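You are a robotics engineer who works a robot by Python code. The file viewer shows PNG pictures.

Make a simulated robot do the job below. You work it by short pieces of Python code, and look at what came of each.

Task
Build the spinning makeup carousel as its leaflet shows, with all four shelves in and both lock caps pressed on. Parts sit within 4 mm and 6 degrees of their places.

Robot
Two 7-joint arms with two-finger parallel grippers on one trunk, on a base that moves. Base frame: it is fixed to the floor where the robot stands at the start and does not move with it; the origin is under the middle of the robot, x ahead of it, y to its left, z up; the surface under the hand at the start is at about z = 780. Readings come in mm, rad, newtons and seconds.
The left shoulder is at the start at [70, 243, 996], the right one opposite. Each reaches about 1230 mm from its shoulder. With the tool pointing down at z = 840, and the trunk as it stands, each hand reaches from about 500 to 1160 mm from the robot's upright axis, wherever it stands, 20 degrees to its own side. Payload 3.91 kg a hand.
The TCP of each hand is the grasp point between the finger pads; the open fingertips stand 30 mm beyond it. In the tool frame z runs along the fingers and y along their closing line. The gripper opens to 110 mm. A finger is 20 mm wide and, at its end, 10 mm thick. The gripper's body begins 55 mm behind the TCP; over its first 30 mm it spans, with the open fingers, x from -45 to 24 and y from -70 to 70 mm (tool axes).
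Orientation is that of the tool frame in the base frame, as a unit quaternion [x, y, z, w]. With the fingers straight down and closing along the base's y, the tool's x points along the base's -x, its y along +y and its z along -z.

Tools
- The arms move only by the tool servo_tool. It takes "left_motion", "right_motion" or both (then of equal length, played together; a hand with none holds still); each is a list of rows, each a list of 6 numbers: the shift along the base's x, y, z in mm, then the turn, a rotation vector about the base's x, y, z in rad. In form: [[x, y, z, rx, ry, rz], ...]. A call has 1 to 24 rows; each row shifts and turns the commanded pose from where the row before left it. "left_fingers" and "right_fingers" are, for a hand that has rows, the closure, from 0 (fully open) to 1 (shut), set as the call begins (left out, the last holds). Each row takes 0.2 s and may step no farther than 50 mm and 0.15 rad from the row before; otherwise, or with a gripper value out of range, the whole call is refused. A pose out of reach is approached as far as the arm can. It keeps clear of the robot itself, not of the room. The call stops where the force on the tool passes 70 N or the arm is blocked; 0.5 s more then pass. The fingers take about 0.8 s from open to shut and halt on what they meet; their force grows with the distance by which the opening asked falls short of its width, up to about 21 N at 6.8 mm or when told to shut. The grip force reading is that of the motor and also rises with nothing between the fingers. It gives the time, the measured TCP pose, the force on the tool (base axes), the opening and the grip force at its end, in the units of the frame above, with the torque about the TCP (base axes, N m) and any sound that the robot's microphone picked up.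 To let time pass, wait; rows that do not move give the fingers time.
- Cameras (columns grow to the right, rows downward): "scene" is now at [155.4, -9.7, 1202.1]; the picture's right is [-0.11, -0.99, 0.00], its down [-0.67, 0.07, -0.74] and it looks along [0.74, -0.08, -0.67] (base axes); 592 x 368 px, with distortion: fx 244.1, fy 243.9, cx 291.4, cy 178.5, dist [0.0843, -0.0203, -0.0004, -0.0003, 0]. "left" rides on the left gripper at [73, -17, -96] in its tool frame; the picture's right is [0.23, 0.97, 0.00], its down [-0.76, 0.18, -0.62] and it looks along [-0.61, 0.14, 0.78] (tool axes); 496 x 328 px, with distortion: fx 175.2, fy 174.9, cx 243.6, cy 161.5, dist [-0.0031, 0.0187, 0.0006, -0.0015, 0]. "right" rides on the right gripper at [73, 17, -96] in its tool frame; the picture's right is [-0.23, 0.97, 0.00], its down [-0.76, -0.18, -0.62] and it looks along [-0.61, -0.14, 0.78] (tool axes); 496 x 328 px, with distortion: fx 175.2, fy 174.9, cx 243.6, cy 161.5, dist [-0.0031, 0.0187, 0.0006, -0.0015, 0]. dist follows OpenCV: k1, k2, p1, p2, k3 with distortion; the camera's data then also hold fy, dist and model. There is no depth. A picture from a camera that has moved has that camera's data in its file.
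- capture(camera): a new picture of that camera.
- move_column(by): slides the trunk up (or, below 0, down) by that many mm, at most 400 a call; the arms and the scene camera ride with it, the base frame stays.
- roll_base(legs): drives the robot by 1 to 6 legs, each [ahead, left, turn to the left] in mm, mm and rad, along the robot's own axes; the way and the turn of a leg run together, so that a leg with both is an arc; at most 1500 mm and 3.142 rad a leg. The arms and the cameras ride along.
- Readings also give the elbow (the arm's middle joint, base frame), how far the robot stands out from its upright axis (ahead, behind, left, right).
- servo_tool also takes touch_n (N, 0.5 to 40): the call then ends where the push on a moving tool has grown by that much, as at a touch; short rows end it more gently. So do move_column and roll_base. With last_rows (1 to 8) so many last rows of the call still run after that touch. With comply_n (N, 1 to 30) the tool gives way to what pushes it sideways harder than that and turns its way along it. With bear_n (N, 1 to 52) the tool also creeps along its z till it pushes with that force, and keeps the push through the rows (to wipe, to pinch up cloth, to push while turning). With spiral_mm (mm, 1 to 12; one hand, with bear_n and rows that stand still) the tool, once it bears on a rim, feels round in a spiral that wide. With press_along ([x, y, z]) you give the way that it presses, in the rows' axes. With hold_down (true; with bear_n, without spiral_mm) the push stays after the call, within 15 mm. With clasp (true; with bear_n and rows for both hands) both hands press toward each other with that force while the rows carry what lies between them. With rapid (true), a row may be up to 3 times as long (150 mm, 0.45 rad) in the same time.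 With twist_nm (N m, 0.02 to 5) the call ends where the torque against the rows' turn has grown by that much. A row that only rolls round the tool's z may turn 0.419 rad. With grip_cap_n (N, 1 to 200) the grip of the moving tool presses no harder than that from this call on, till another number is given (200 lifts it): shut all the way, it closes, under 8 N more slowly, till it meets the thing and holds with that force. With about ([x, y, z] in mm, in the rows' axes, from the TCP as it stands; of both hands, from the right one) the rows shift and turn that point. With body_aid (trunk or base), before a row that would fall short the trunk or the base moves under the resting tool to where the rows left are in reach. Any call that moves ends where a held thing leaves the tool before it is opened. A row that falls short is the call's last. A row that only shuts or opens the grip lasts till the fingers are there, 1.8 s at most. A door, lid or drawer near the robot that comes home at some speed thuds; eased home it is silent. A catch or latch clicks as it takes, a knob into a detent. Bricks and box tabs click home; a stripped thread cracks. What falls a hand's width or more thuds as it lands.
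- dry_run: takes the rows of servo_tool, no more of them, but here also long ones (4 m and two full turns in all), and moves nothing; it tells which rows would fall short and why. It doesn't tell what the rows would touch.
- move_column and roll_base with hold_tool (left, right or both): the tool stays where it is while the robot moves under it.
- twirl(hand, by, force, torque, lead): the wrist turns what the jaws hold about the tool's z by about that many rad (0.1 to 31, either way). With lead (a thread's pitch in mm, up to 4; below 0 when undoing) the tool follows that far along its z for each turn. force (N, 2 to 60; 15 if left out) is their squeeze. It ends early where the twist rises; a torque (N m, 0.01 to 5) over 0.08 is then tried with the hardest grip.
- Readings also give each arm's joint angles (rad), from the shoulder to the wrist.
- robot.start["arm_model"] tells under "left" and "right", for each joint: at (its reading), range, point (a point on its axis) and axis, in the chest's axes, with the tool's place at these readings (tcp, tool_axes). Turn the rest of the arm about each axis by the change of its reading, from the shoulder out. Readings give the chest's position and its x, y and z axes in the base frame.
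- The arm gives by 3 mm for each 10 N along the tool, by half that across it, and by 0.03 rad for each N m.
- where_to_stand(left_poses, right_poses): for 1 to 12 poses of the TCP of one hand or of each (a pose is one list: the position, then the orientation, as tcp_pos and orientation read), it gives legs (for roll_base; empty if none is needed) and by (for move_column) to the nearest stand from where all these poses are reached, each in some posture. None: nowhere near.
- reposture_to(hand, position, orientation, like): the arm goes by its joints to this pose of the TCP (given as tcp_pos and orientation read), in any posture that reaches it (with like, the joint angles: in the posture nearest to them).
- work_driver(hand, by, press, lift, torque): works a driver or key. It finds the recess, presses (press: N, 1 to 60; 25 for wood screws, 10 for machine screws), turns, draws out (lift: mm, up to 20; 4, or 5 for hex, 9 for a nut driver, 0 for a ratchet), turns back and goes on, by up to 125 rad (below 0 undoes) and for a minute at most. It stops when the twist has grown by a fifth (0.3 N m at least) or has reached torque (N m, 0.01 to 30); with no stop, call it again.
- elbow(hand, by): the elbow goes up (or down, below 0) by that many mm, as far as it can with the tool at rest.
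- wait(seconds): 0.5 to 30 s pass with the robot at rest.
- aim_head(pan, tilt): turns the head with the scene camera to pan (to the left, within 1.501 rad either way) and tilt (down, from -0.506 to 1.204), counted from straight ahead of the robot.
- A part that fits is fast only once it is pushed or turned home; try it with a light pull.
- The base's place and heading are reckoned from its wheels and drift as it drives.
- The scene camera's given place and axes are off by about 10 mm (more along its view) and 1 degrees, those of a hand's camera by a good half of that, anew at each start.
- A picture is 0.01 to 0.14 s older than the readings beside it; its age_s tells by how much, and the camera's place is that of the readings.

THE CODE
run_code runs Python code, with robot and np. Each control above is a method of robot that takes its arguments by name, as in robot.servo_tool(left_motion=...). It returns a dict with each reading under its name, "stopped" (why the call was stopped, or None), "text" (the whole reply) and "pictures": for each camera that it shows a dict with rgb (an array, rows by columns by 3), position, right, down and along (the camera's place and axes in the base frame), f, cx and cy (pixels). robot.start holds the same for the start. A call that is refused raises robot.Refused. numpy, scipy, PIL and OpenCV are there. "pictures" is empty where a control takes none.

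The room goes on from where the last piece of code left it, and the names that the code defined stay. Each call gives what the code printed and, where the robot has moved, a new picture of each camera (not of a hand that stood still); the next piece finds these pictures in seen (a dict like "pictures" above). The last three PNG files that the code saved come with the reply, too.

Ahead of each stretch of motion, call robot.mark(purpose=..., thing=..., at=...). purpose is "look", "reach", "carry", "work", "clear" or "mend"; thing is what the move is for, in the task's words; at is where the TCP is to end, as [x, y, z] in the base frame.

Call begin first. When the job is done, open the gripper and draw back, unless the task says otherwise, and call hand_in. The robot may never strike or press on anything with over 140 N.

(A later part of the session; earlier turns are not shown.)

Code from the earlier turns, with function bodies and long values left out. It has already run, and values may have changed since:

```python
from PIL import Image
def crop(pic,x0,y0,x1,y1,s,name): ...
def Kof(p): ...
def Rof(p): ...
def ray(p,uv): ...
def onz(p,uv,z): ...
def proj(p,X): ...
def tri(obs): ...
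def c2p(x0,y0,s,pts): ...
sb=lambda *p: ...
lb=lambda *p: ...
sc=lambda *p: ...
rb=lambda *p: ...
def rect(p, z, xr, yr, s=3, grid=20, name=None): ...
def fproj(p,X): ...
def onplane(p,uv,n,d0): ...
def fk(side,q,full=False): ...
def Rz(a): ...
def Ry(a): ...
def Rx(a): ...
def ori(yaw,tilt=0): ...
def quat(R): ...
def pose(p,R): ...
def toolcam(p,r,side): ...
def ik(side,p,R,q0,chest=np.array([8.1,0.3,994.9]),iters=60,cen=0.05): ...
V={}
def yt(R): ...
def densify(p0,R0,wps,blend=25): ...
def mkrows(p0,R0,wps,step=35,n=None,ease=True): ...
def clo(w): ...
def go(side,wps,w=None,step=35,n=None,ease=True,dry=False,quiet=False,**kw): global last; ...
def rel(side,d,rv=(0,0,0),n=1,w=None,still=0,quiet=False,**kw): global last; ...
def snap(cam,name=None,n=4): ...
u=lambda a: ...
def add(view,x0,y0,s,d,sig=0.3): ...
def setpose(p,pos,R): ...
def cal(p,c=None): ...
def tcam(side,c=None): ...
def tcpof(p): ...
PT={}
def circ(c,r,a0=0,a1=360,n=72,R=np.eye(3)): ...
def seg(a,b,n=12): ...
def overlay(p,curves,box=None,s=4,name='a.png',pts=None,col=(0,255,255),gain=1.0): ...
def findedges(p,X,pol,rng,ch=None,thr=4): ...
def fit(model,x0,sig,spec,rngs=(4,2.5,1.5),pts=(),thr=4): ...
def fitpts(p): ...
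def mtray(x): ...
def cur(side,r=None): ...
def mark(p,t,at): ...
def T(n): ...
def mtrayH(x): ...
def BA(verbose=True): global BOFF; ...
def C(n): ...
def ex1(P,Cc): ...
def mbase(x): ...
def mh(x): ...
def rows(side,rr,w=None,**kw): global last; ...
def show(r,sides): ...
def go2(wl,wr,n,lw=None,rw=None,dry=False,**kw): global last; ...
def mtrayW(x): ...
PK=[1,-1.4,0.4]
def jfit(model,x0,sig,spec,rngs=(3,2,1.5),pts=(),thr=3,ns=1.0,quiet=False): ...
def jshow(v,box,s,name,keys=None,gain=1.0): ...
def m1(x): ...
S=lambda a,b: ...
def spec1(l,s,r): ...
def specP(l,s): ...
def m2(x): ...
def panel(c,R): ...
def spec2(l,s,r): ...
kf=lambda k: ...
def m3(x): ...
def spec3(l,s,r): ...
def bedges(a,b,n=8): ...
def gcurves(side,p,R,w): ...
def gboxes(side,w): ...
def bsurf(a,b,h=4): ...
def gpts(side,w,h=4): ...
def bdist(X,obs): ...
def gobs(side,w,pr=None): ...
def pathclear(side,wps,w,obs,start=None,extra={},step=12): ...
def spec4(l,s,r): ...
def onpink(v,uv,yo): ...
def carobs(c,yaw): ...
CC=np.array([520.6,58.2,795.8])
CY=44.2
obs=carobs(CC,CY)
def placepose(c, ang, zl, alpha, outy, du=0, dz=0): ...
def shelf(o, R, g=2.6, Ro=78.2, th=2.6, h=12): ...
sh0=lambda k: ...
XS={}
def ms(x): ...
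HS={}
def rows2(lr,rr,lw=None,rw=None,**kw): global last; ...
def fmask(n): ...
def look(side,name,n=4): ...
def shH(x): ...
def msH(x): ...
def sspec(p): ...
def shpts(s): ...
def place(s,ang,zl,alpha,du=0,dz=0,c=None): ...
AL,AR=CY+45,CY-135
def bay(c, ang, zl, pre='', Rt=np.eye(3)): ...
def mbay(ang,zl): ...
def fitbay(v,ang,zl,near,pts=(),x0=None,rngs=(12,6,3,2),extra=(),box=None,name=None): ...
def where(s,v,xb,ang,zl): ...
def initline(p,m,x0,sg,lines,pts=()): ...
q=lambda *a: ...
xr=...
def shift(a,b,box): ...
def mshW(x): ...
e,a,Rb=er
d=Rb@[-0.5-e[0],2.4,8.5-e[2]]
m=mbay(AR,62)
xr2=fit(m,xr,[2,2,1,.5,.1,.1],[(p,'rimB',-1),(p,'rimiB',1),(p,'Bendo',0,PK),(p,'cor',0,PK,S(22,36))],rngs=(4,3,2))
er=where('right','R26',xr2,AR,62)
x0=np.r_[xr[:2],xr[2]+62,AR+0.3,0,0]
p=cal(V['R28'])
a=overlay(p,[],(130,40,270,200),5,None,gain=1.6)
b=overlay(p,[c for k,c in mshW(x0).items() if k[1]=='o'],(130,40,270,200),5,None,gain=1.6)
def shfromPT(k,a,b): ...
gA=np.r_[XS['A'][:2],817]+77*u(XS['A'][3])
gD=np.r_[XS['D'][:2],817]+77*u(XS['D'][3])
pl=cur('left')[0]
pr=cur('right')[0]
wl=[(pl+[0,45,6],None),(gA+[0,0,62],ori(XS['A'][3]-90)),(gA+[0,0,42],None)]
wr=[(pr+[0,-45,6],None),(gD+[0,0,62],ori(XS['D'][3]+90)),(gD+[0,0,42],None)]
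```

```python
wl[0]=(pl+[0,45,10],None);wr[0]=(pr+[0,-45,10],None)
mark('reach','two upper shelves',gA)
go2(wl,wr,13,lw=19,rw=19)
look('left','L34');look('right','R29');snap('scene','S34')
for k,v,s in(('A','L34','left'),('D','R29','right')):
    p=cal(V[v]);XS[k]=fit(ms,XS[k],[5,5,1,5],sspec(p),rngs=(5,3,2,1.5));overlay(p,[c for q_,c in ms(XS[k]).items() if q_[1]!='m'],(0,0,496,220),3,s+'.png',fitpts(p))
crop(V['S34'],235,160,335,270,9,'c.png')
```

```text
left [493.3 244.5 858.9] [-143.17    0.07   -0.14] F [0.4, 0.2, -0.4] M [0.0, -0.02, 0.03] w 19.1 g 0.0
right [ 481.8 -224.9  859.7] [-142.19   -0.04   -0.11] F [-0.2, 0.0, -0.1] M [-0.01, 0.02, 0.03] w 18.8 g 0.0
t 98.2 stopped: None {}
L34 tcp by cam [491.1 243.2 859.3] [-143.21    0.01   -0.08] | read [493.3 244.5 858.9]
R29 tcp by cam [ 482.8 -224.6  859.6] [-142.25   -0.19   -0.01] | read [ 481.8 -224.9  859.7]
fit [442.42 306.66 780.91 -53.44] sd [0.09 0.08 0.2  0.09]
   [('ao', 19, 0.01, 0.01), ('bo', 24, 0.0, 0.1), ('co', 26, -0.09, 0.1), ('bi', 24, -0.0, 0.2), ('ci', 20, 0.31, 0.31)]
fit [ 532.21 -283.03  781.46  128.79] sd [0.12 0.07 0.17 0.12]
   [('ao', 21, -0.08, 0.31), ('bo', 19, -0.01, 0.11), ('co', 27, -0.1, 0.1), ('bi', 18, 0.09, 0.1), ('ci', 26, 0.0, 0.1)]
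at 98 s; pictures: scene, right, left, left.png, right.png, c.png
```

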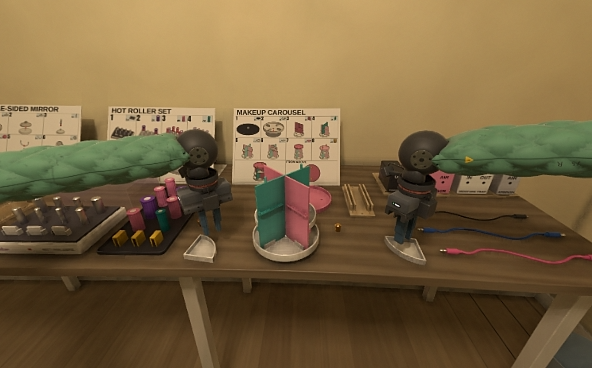

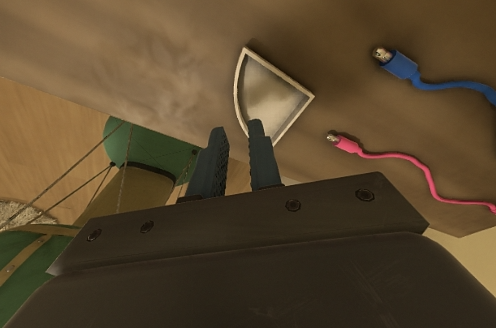

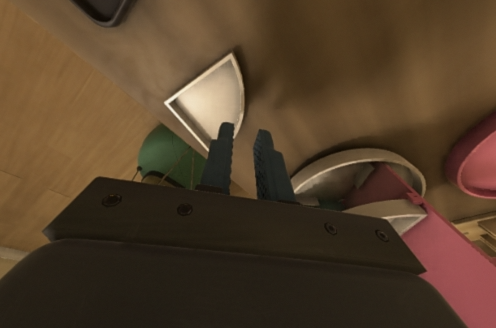

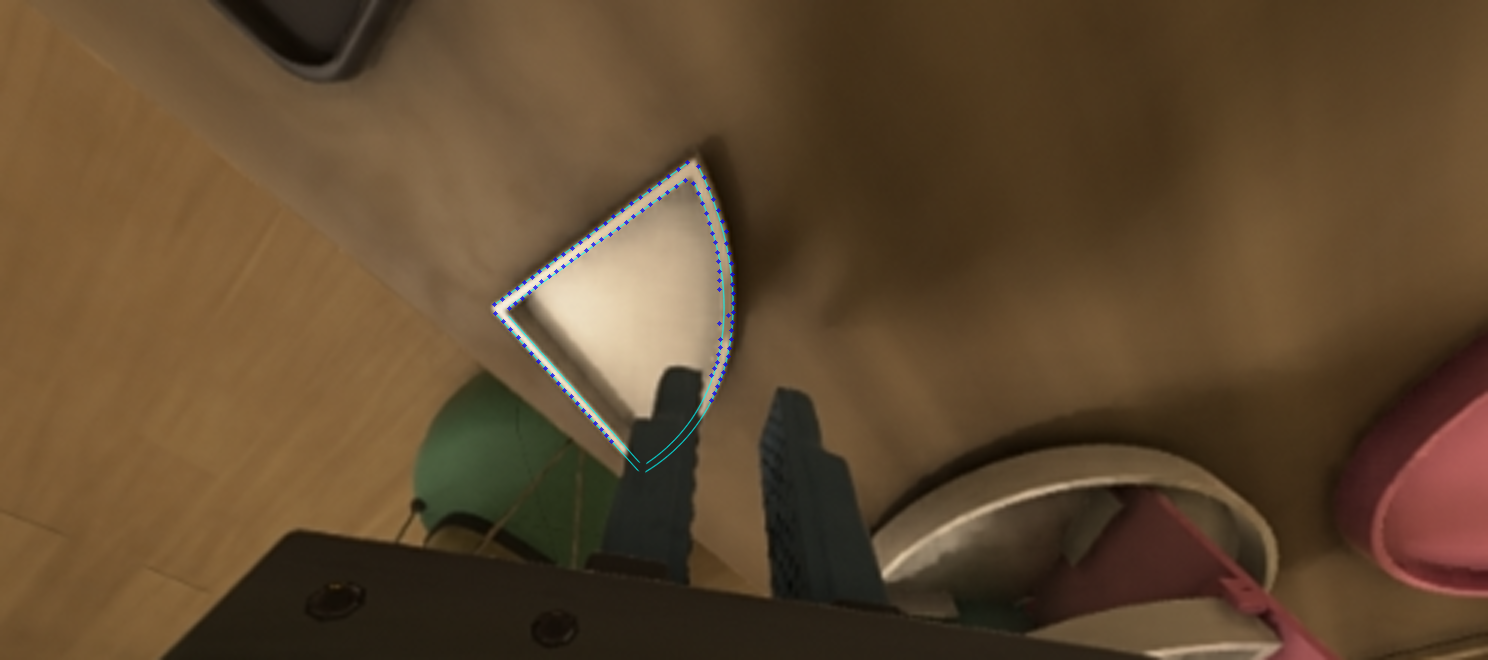

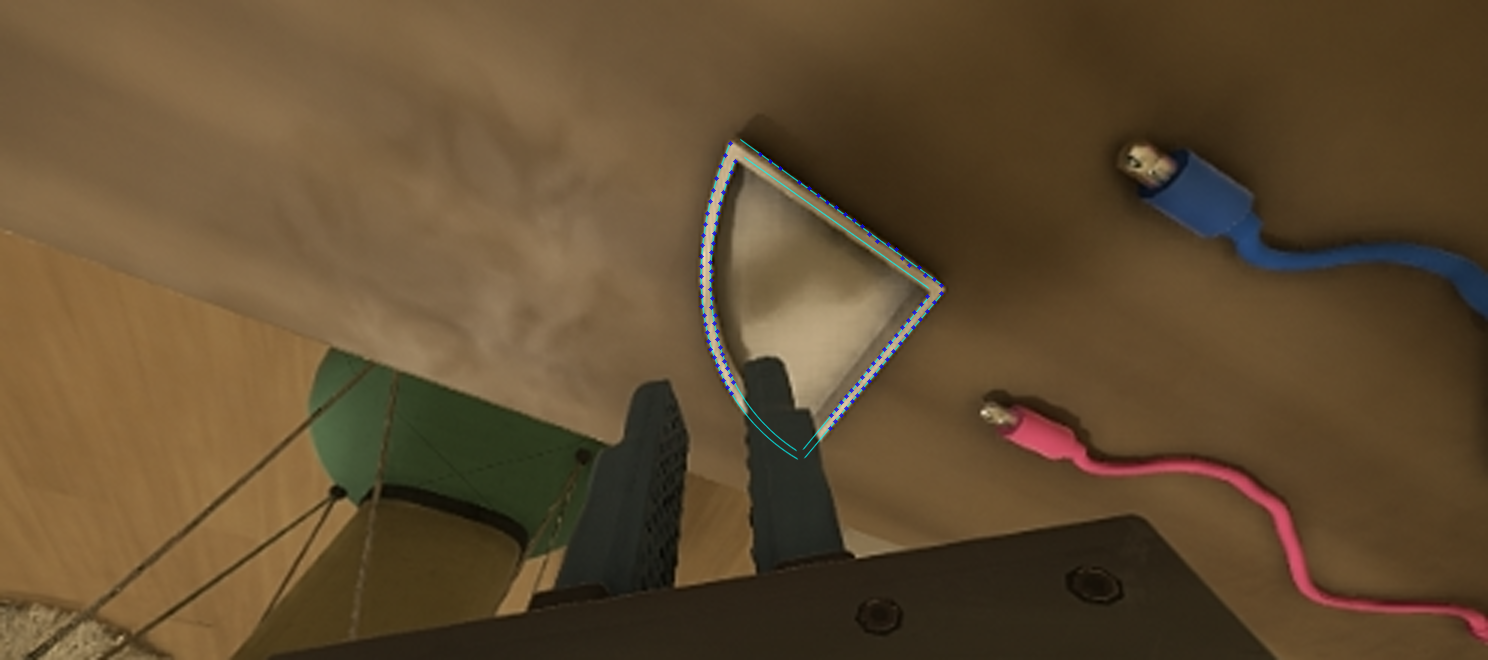

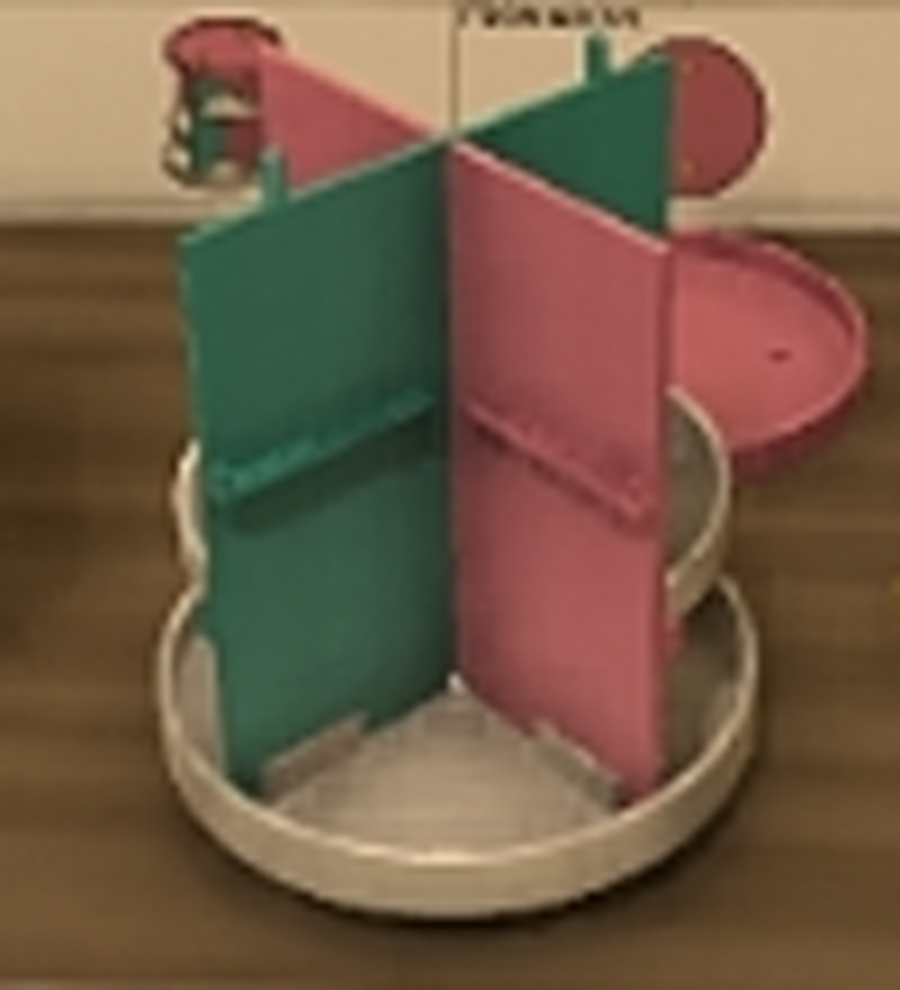

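```python
gA=np.r_[XS['A'][:2],817]+77*u(XS['A'][3]);gD=np.r_[XS['D'][:2],817.5]+77*u(XS['D'][3])
go2([(gA+[0,0,20],ori(XS['A'][3]-90)),(gA,None)],[(gD+[0,0,20],ori(XS['D'][3]+90)),(gD,None)],6)
look('left','L35');look('right','R30')
for s,v,x0 in(('left','L35',[0,0,-35.5,90,0,0]),('right','R30',[0,0,-35.5,-90,0,0])):
    t=T(v);HS[s]=fit(msH,x0,[5,5,5,5,.3,.3],sspec(t),rngs=(5,3,1.5));overlay(t,[c for k,c in msH(HS[s]).items() if k[1]!='m'],(100,0,400,220),3,s+'.png',fitpts(t))
```

```text
left [489.7 246.5 816.4] [-143.27    0.04   -0.25] F [0.6, -0.1, -0.8] M [0.01, -0.01, 0.01] w 19.1 g 0.1
right [ 482.4 -224.8  817.4] [-141.35    0.07   -0.15] F [0.1, -0.9, 0.6] M [-0.03, -0.01, -0.01] w 18.8 g 0.1
t 99.9 stopped: None {}
L35 tcp by cam [489.5 245.9 816. ] [-143.27   -0.03   -0.15] | read [489.7 246.5 816.4]
R30 tcp by cam [ 486.3 -223.7  817.3] [-141.44   -0.05   -0.13] | read [ 482.4 -224.8  817.4]
fit [ -0.24   0.81 -35.95  89.82  -0.07  -0.1 ] sd [0.11 0.05 0.23 0.07 0.2  0.25]
   [('ao', 17, 0.01, 0.02), ('bo', 24, 0.08, 0.08), ('co', 27, -0.11, 0.11), ('bi', 24, -0.25, 0.34), ('ci', 26, 0.19, 0.2)]
fit [ -1.15  -0.92 -35.02 -89.52  -0.72  -0.44] sd [0.12 0.07 0.3  0.13 0.26 0.28]
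   [('ao', 24, -0.07, 0.27), ('bo', 19, 0.0, 0.09), ('co', 26, -0.18, 0.22), ('bi', 18, 0.1, 0.11), ('ci', 18, 0.46, 0.46)]
at 100 s; pictures: scene, right, left, left.png, right.png
```

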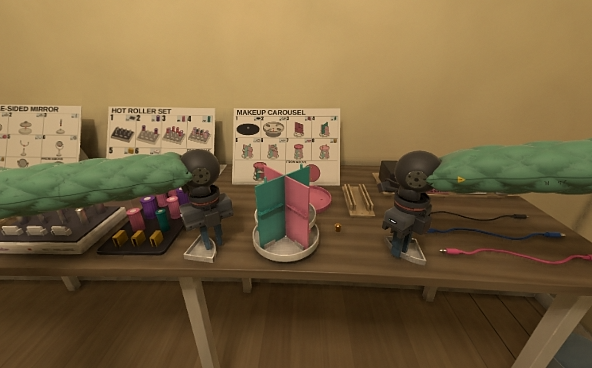

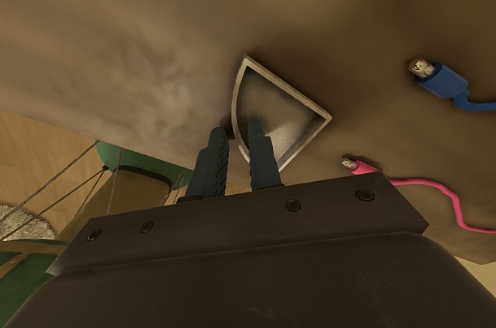

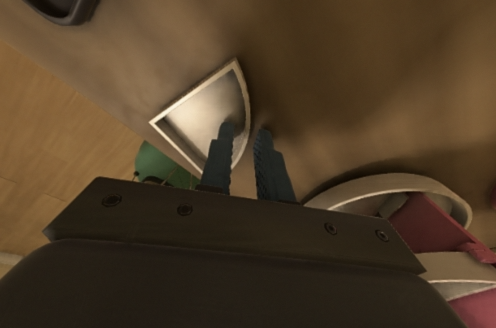

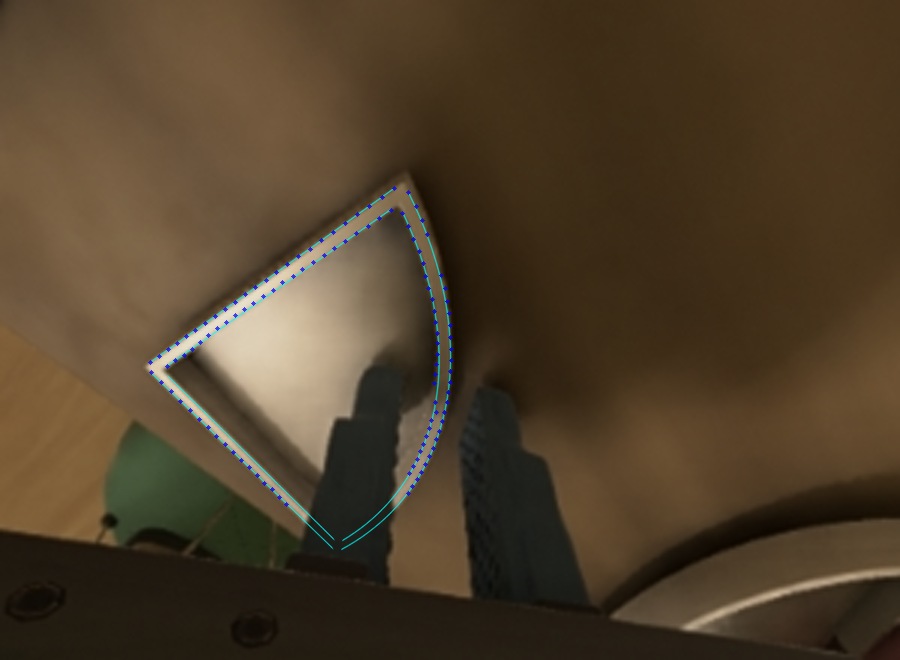

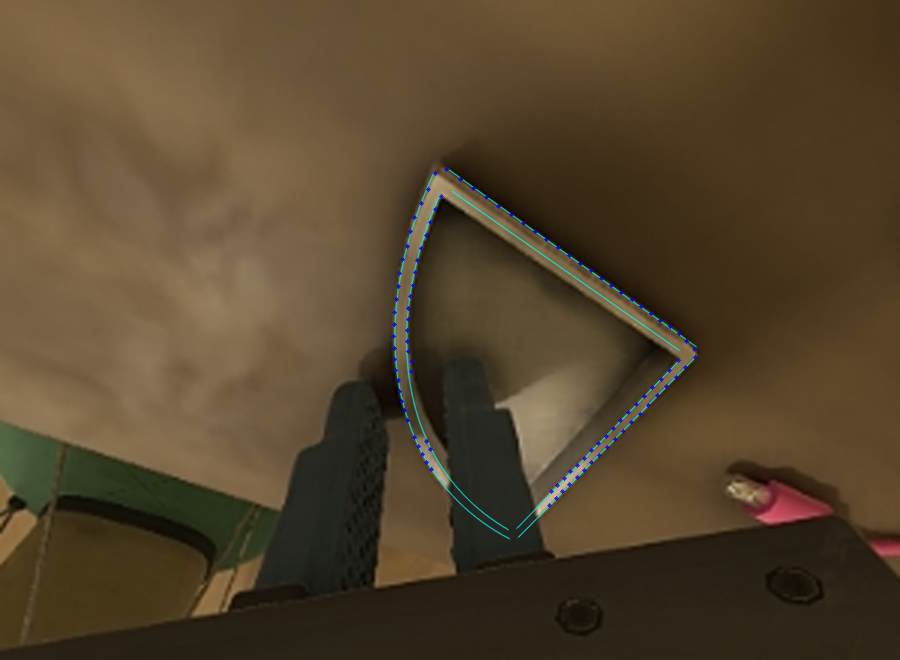

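```python
rows2([[0,0,0]],[[0,0,0]],0,0)
mark('carry','two upper shelves',[602,57,941])
rows2([[0,0,4],[3,0,12],[8,-1,18],[8,-1,12]],[[0,0,4],[-2,2,12],[-5,7,18],[-5,7,12]])
look('left','L36');look('right','R31')
def sspec2(p): return [(p,'ao',-1),(p,'bo',-1),(p,'co',-1),(p,'ci',1)]
for s,v in(('left','L36'),('right','R31')):
    HS[s][1]=0;t=T(v);HS[s]=fit(msH,HS[s],[1,.4,.3,5,3,.3],sspec(t),rngs=(3,2,1.5));overlay(t,[c for k,c in msH(HS[s]).items() if k[1]!='m'],(100,0,400,220),3,s+'.png',fitpts(t))
CC=np.array([520.6,58.6,796.2]);AB,AF=CY-45,CY+135
def polar(a,r,z): return np.r_[(CC+r*u(a))[:2],z]
wl=[(polar(48,180,945),ori(-110,0)),(polar(18,165,953),place('left',AB,112,8)[1]),place('left',AB,112,8,45,12),place('left',AB,112,8,8,12)]
wr=[(polar(228,185,945),ori(-112,0)),(polar(198,165,953),place('right',AF,112,8)[1]),place('right',AF,112,8,45,12),place('right',AF,112,8,8,12)]
pathclear('left',wl,2,obs,extra=shpts('left'),step=20);pathclear('right',wr,2,obs,extra=shpts('right'),step=20);go2(wl,wr,20,dry=True)
```

```text
left [490.1 246.8 816.6] [-143.27    0.04   -0.25] F [0.5, 0.6, 0.7] M [-0.01, -0.02, 0.0] w 1.9 g 20.8
right [ 483.3 -224.4  817.4] [-141.35    0.14   -0.29] F [0.7, 0.2, -0.1] M [0.02, -0.01, 0.01] w 2.2 g 21.1
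t 100.4 stopped: None {'left_mean force': [0.02, 0.07, -0.07], 'right_mean force': [-0.02, -0.01, -0.18]}
left [509.1 244.3 862. ] [-143.27    0.04   -0.25] F [-0.9, -0.3, -0.4] M [-0.04, -0.04, 0.0] w 1.9 g 21.2
right [ 470.8 -208.7  864.6] [-141.35    0.18   -0.18] F [-0.2, 0.5, -0.1] M [-0.01, -0.04, -0.01] w 2.1 g 20.9
t 101.7 stopped: None {}
L36 tcp by cam [508.4 243.9 862.8] [-143.22    0.04   -0.2 ] | read [509.1 244.3 862. ]
R31 tcp by cam [ 472.6 -208.2  863.7] [-141.57    0.09   -0.09] | read [ 470.8 -208.7  864.6]
fit [  0.53   0.67 -36.16  90.12  -0.2    0.  ] sd [0.11 0.08 0.27 0.08 0.26 0.2 ]
   [('ao', 24, -0.01, 0.01), ('bo', 24, 0.1, 0.1), ('co', 9, -0.23, 0.45), ('bi', 24, -0.29, 0.29), ('ci', 14, 0.21, 0.35)]
fit [ -0.49  -0.67 -35.04 -89.75  -0.29  -0.75] sd [0.1  0.09 0.27 0.12 0.26 0.22]
   [('ao', 23, -0.01, 0.12), ('bo', 24, -0.01, 0.01), ('co', 15, -0.61, 0.61), ('bi', 24, 0.09, 0.11), ('ci', 15, 0.28, 0.29)]
clear [66.9, 70.3, 63.1, 55.7, 53.2, 49.0, 41.9, 39.6, 45.3, 41.3, 41.0, 35.7, 33.7, 30.9, 26.7, 20.0, 21.1, 20.1, 23.4, 27.3, 16.0, 6.0] (6.0, 'pan0', 'shelf')
clear [143.8, 130.2, 116.6, 104.9, 83.7, 64.8, 50.4, 45.1, 50.6, 46.6, 40.5, 37.1, 34.9, 31.3, 26.1, 19.5, 20.4, 21.2, 24.3, 28.1, 15.7, 6.0] (6.0, 'pan1', 'shelf')
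every row is in reach
at 102 s; pictures: scene, right, left, left.png, right.png
```

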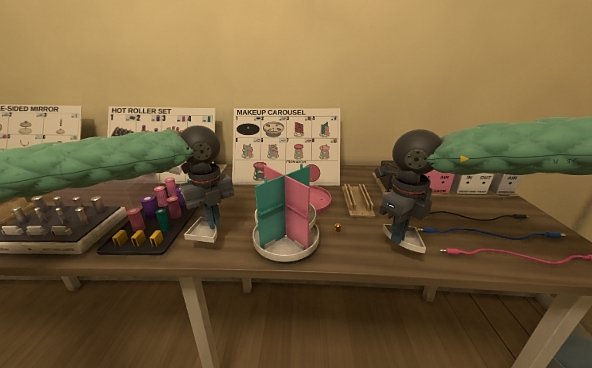

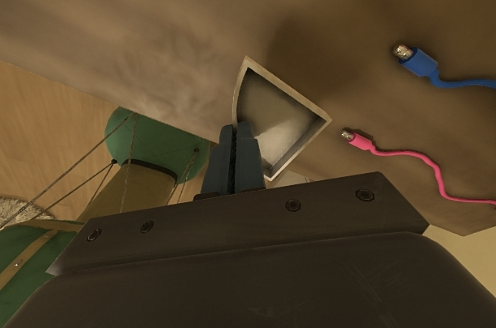

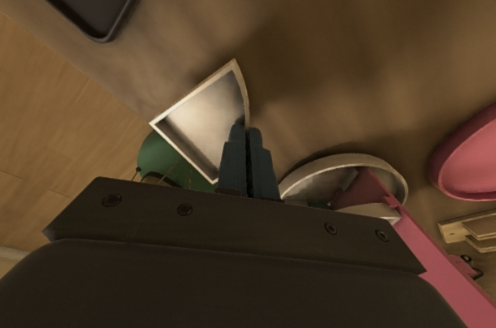

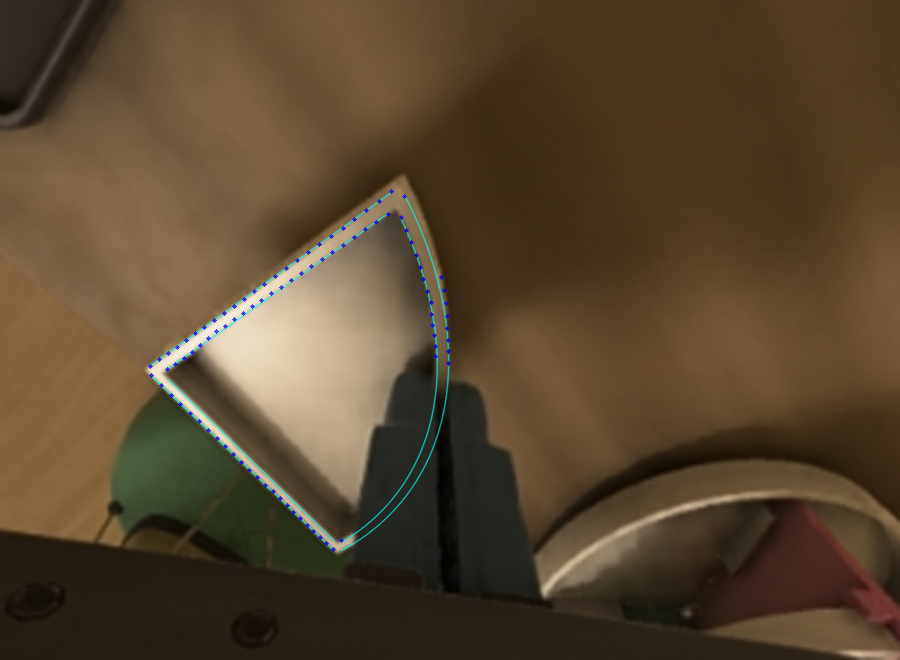

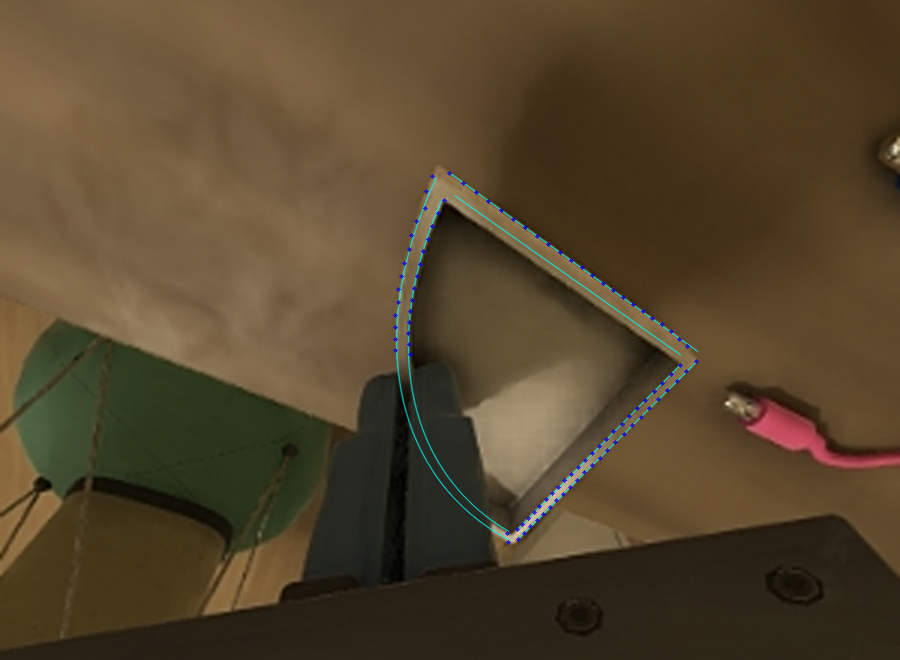

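```python
t=T('R31');HS['right']=fit(msH,[0,-0.3,-35.3,-90,0,0],[1,.4,.3,5,3,.3],[(t,'ai',1),(t,'bo',-1),(t,'bi',1),(t,'ci',1)],rngs=(3,2,1.5))
HS['right']=(HS['right']+[-0.49,-0.67,-35.04,-89.75,-0.29,-0.75])/2;HS['right'][5]=0
wr=[(polar(228,185,945),ori(-112,0)),(polar(198,165,953),place('right',AF,112,8)[1]),place('right',AF,112,8,45,12),place('right',AF,112,8,8,12)]
go2(wl,wr,20)
l=look('left','L37');r=look('right','R32');snap('scene','S35')
overlay(l,bay(CC,AB,112).values(),(0,0,296,240),4,'a.png',gain=1.2);overlay(r,bay(CC,AF,112).values(),(170,0,466,240),4,'b.png',gain=1.2);crop(V['S35'],200,80,370,270,5,'c.png')
```

```text
fit [  1.32  -1.38 -35.94 -89.71  -0.52  -0.94] sd [0.13 0.09 0.32 0.11 0.27 0.24]
   [('ai', 24, 0.0, 0.09), ('bo', 24, -0.06, 0.06), ('bi', 24, 0.14, 0.15), ('ci', 14, 0.05, 0.2)]
left [610.   58.6 953.3] [-91.06  -0.01  -8.19] F [-0.2, 0.4, -0.7] M [-0.03, -0.03, 0.0] w 1.9 g 20.8
right [430.4  61.8 952.5] [-90.57   0.04   8.35] F [-0.4, 0.4, -1.0] M [0.0, 0.05, -0.05] w 2.1 g 21.1
t 106.1 stopped: None {}
L37 tcp by cam [609.5  57.4 953.4] [-91.16  -0.03  -8.14] | read [610.   58.6 953.3]
R32 tcp by cam [431.7  62.  952.2] [-90.87   0.06   8.47] | read [430.4  61.8 952.5]
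at 106 s; pictures: scene, right, left, a.png, b.png, c.png
```

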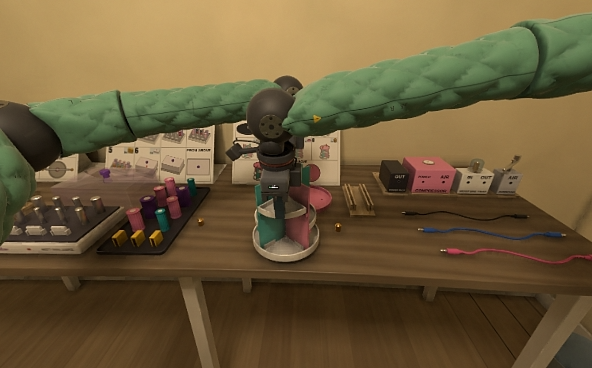

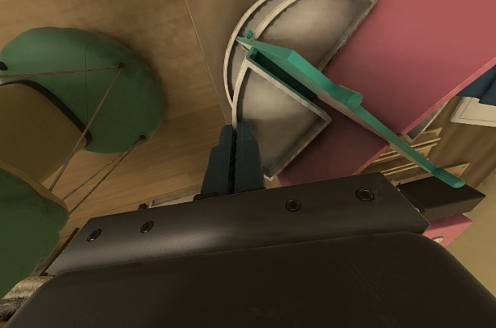

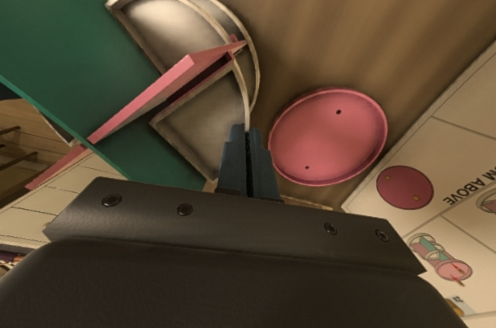

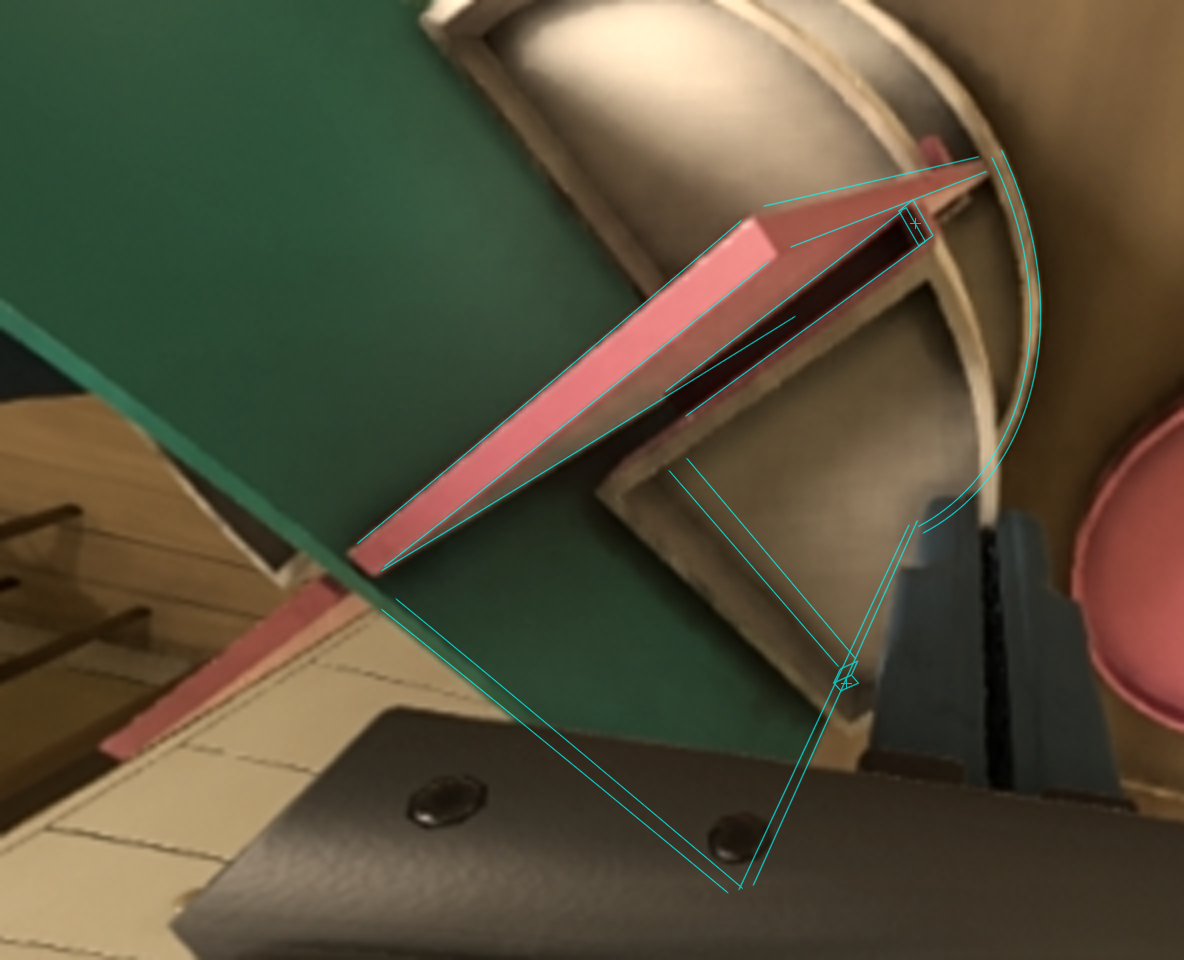

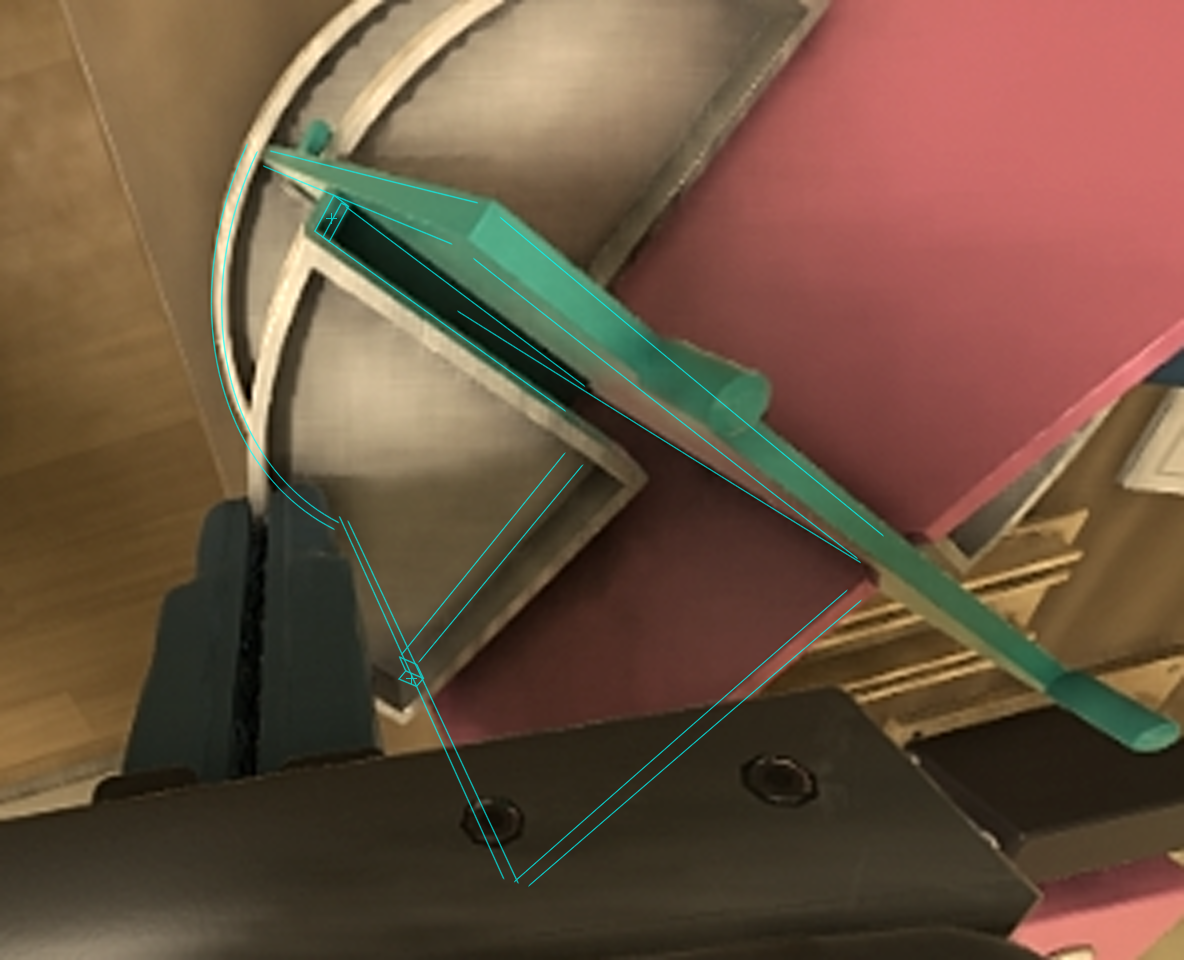

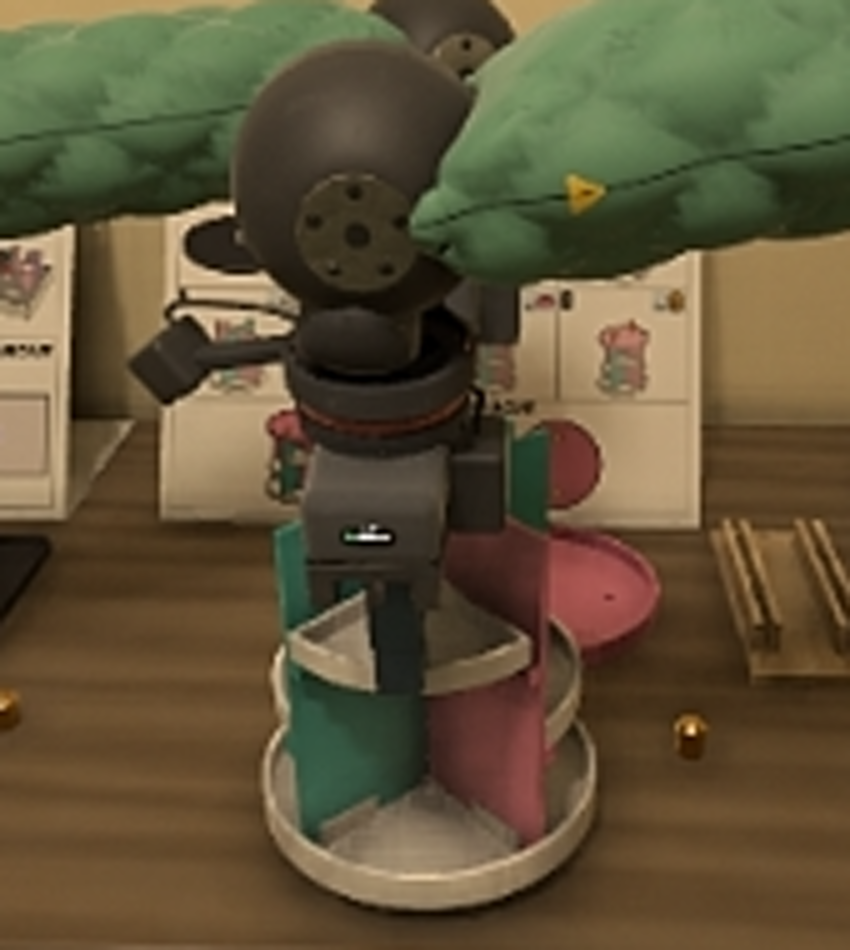

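```python
def mbay2(ang,zl):
    m0=mbay(ang,zl)
    def m(x):
        d=m0(x);Rt=Ry(x[4])@Rx(x[5]);c=np.array(x[:3])+[0,0,zl]-Rt@[0,0,zl];Q=Rt@Rz(ang+x[3]-45)
        for nm in 'AB':
            f=(lambda x,y,z:c+Q@[x,y,z]) if nm=='A' else (lambda x,y,z:c+Q@[y,x,z])
            d[nm+'xo']=seg(f(-8,-2,180),f(-80,-2,180),24);d[nm+'x']=seg(f(-8,2,180),f(-80,2,180),24);d[nm+'xc']=np.array([f(-82,-2,180)])
        return d
    return m
def fithi(v,ang,near,x0,name,box,rngs=(4,2.5,1.5)):
    far='A' if near=='B' else 'B';p=cal(V[v]);m=mbay2(ang,112);sg=1 if near=='B' else -1
    sp=[(p,near+'endo',0,PK,S(14,40)),(p,near+'topo',0,PK),(p,near+'top',-sg,None,S(4,24)),(p,near+'xo',0,PK,S(3,14)),(p,far+'xo',0,PK,S(0,14)),(p,far+'topo',0,PK,S(1,8)),(p,near+'ledi',-sg,None,S(0,19)),(p,far+'end',0,PK,S(29,32))]
    x=fit(m,x0,[3,3,1.5,1.5,.3,.3],sp,rngs=rngs);overlay(p,[c for k,c in m(x).items() if 'rim' not in k],box,4,name,fitpts(p),gain=1.2);return x
xl=fithi('L37',AB,'B',np.r_[CC,0,0,0],'a.png',(0,0,296,240));xr=fithi('R32',AF,'A',np.r_[CC+[0,1,0],0,0,0],'b.png',(170,0,466,240))
el=where('left','L37',xl,AB,112);er=where('right','R32',xr,AF,112)
```

```text
fit [520.25  57.72 796.11  -0.06  -0.39   0.06] sd [0.15 0.11 0.12 0.03 0.11 0.08]
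   [('Bendo', 38, -0.01, 0.15), ('Btopo', 24, -0.0, 0.1), ('Btop', 23, 0.1, 0.11), ('Bxo', 24, 0.01, 0.11), ('Axo', 10, 0.1, 0.15), ('Atopo', 7, 0.61, 0.61), ('Bledi', 20, -0.1, 0.1), ('Aend', 4, 0.02, 0.1)]
fit [521.99  59.12 796.41   0.24  -0.03   0.22] sd [0.15 0.12 0.13 0.04 0.11 0.08]
   [('Aendo', 36, 0.01, 0.09), ('Atopo', 20, 0.12, 0.15), ('Atop', 14, -0.4, 0.46), ('Axo', 17, -0.01, 0.11), ('Bxo', 7, -0.12, 0.12), ('Btopo', 6, -0.09, 0.15), ('Aledi', 20, -0.01, 0.01), ('Bend', 3, -0.32, 0.32)]
left shelf du,dv,dz [ 7.93  0.59 12.18] yaw,pitch,roll [-0.18  7.94  0.05]
right shelf du,dv,dz [ 9.32 -1.55 11.36] yaw,pitch,roll [-0.03  8.07  0.1 ]
at 106 s; pictures: a.png, b.png
```

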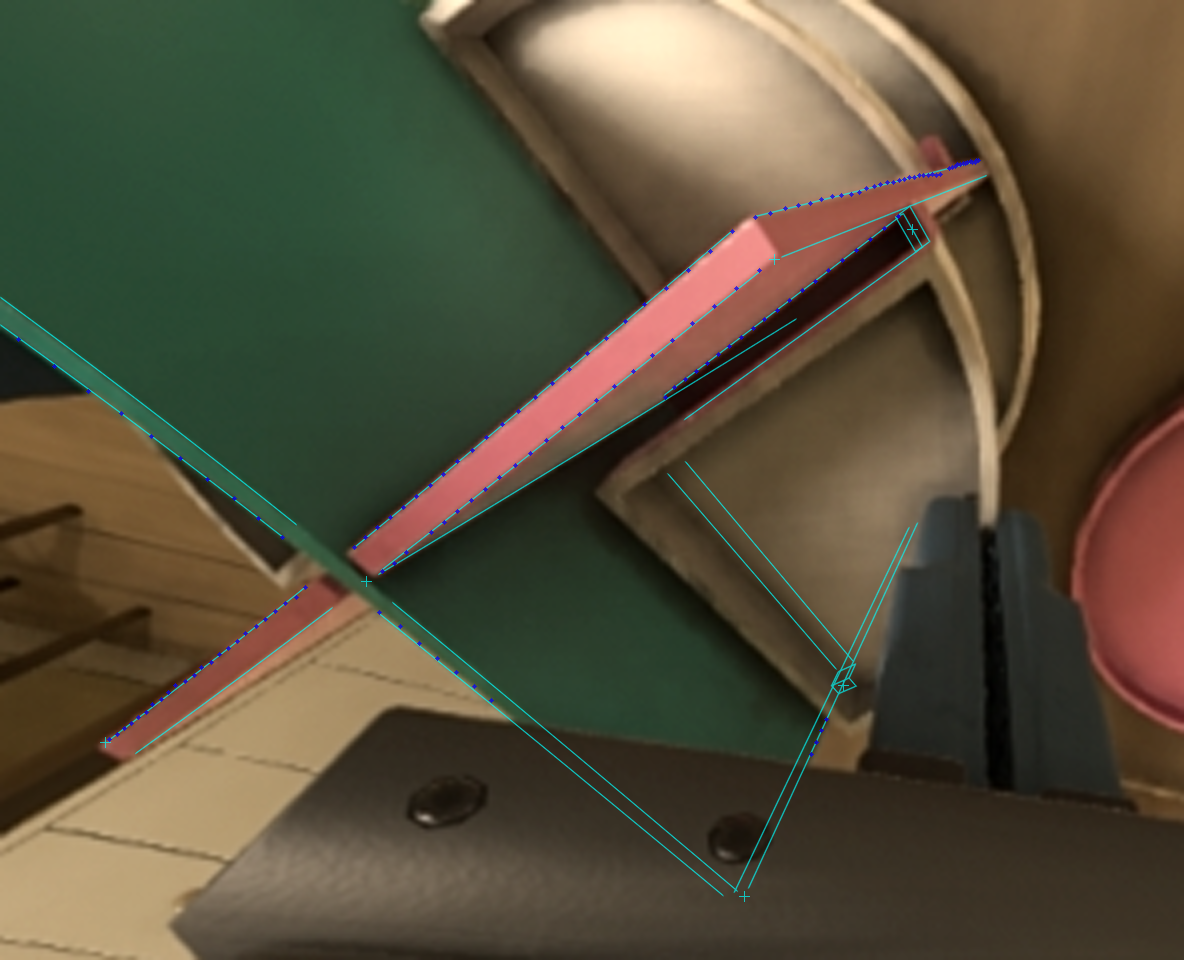

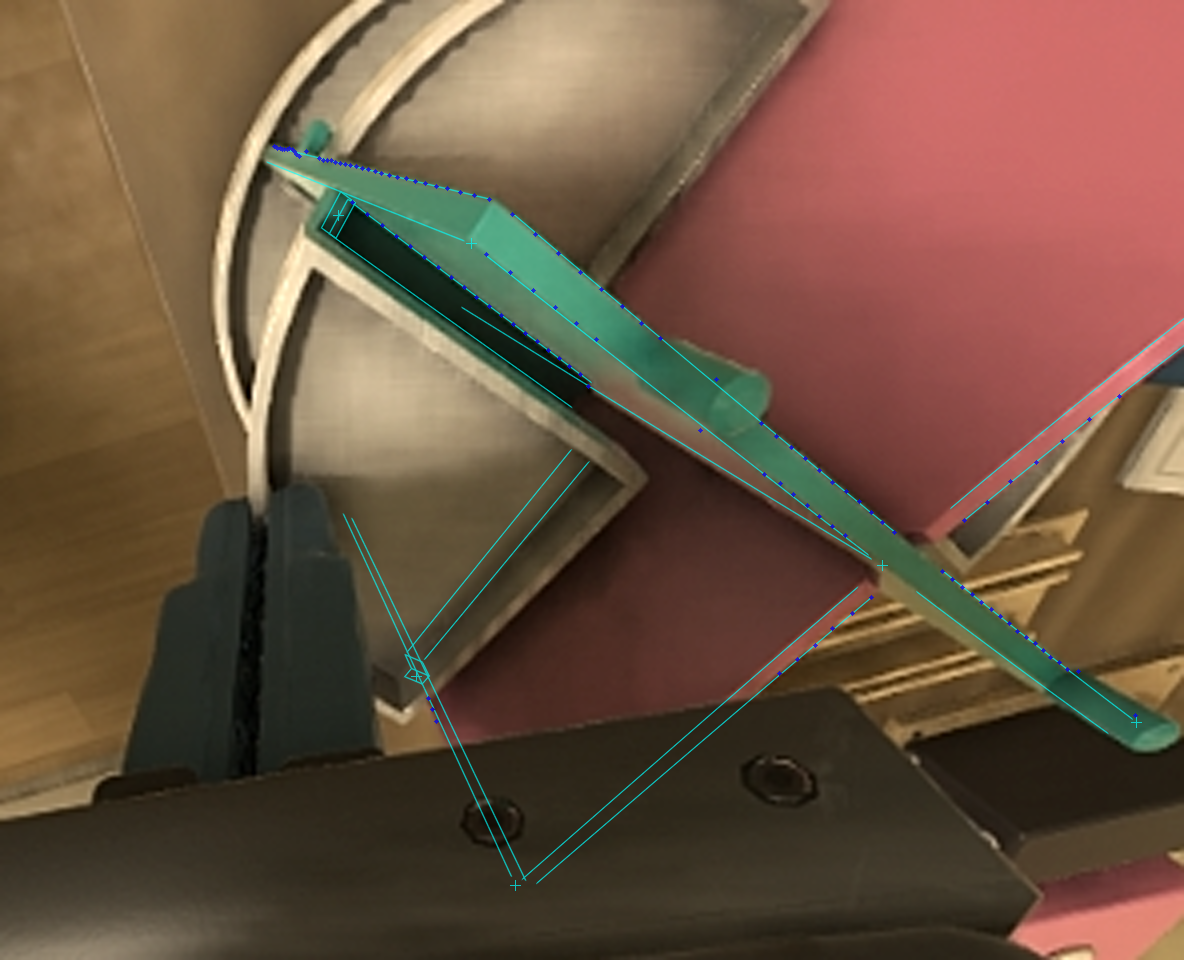

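```python
dl=el[2]@([-0.3,0,8.5]-el[0]);dr=er[2]@([-0.3,0,8.5]-er[0])
rows2([dl*.4,dl*.4,dl*.2],[dr*.4,dr*.4,dr*.2])
look('left','L38');look('right','R33')
xl=fithi('L38',AB,'B',xl,'a.png',(0,0,296,240));xr=fithi('R33',AF,'A',xr,'b.png',(170,0,466,240))
el=where('left','L38',xl,AB,112);er=where('right','R33',xr,AF,112)
Image.fromarray(np.hstack([overlay(cal(V['L38']),[],(130,30,270,200),5,None,gain=1.4),overlay(cal(V['R33']),[],(210,30,350,200),5,None,gain=1.4)])).save('c.png')
```

```text
left [602.   58.5 950.4] [-91.06  -0.01  -8.19] F [0.9, -0.6, 0.0] M [-0.03, -0.01, 0.02] w 1.9 g 21.2
right [439.   60.2 950. ] [-90.57   0.04   8.35] F [-0.6, 0.7, -0.6] M [0.04, 0.01, 0.0] w 2.1 g 21.0
t 107.4 stopped: None {}
L38 tcp by cam [601.   57.5 950.8] [-91.18   0.06  -8.19] | read [602.   58.5 950.4]
R33 tcp by cam [440.6  60.1 948.5] [-90.87   0.08   8.39] | read [439.   60.2 950. ]
fit [520.53  58.25 796.3    0.2   -0.42   0.39] sd [0.23 0.2  0.19 0.03 0.16 0.13]
   [('Bendo', 38, -0.03, 0.17), ('Btopo', 24, 0.08, 0.1), ('Btop', 17, -0.47, 0.52), ('Bxo', 24, -0.04, 0.15), ('Axo', 8, 0.0, 0.15), ('Atopo', 6, 0.14, 0.15), ('Bledi', 20, -0.04, 0.07)]
fit [521.62  59.02 795.42   0.27  -0.04   0.26] sd [0.2  0.18 0.17 0.03 0.14 0.12]
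   [('Aendo', 34, 0.01, 0.12), ('Atopo', 19, -0.03, 0.07), ('Atop', 5, 1.6, 1.6), ('Axo', 17, 0.02, 0.14), ('Bxo', 9, -0.02, 0.18), ('Btopo', 5, -0.18, 0.18), ('Aledi', 20, 0.05, 0.06)]
left shelf du,dv,dz [-0.78 -0.22  9.42] yaw,pitch,roll [-0.47  7.99 -0.04]
right shelf du,dv,dz [0.02 0.16 8.65] yaw,pitch,roll [-0.06  7.98  0.12]
at 107 s; pictures: scene, right, left, a.png, b.png, c.png
```

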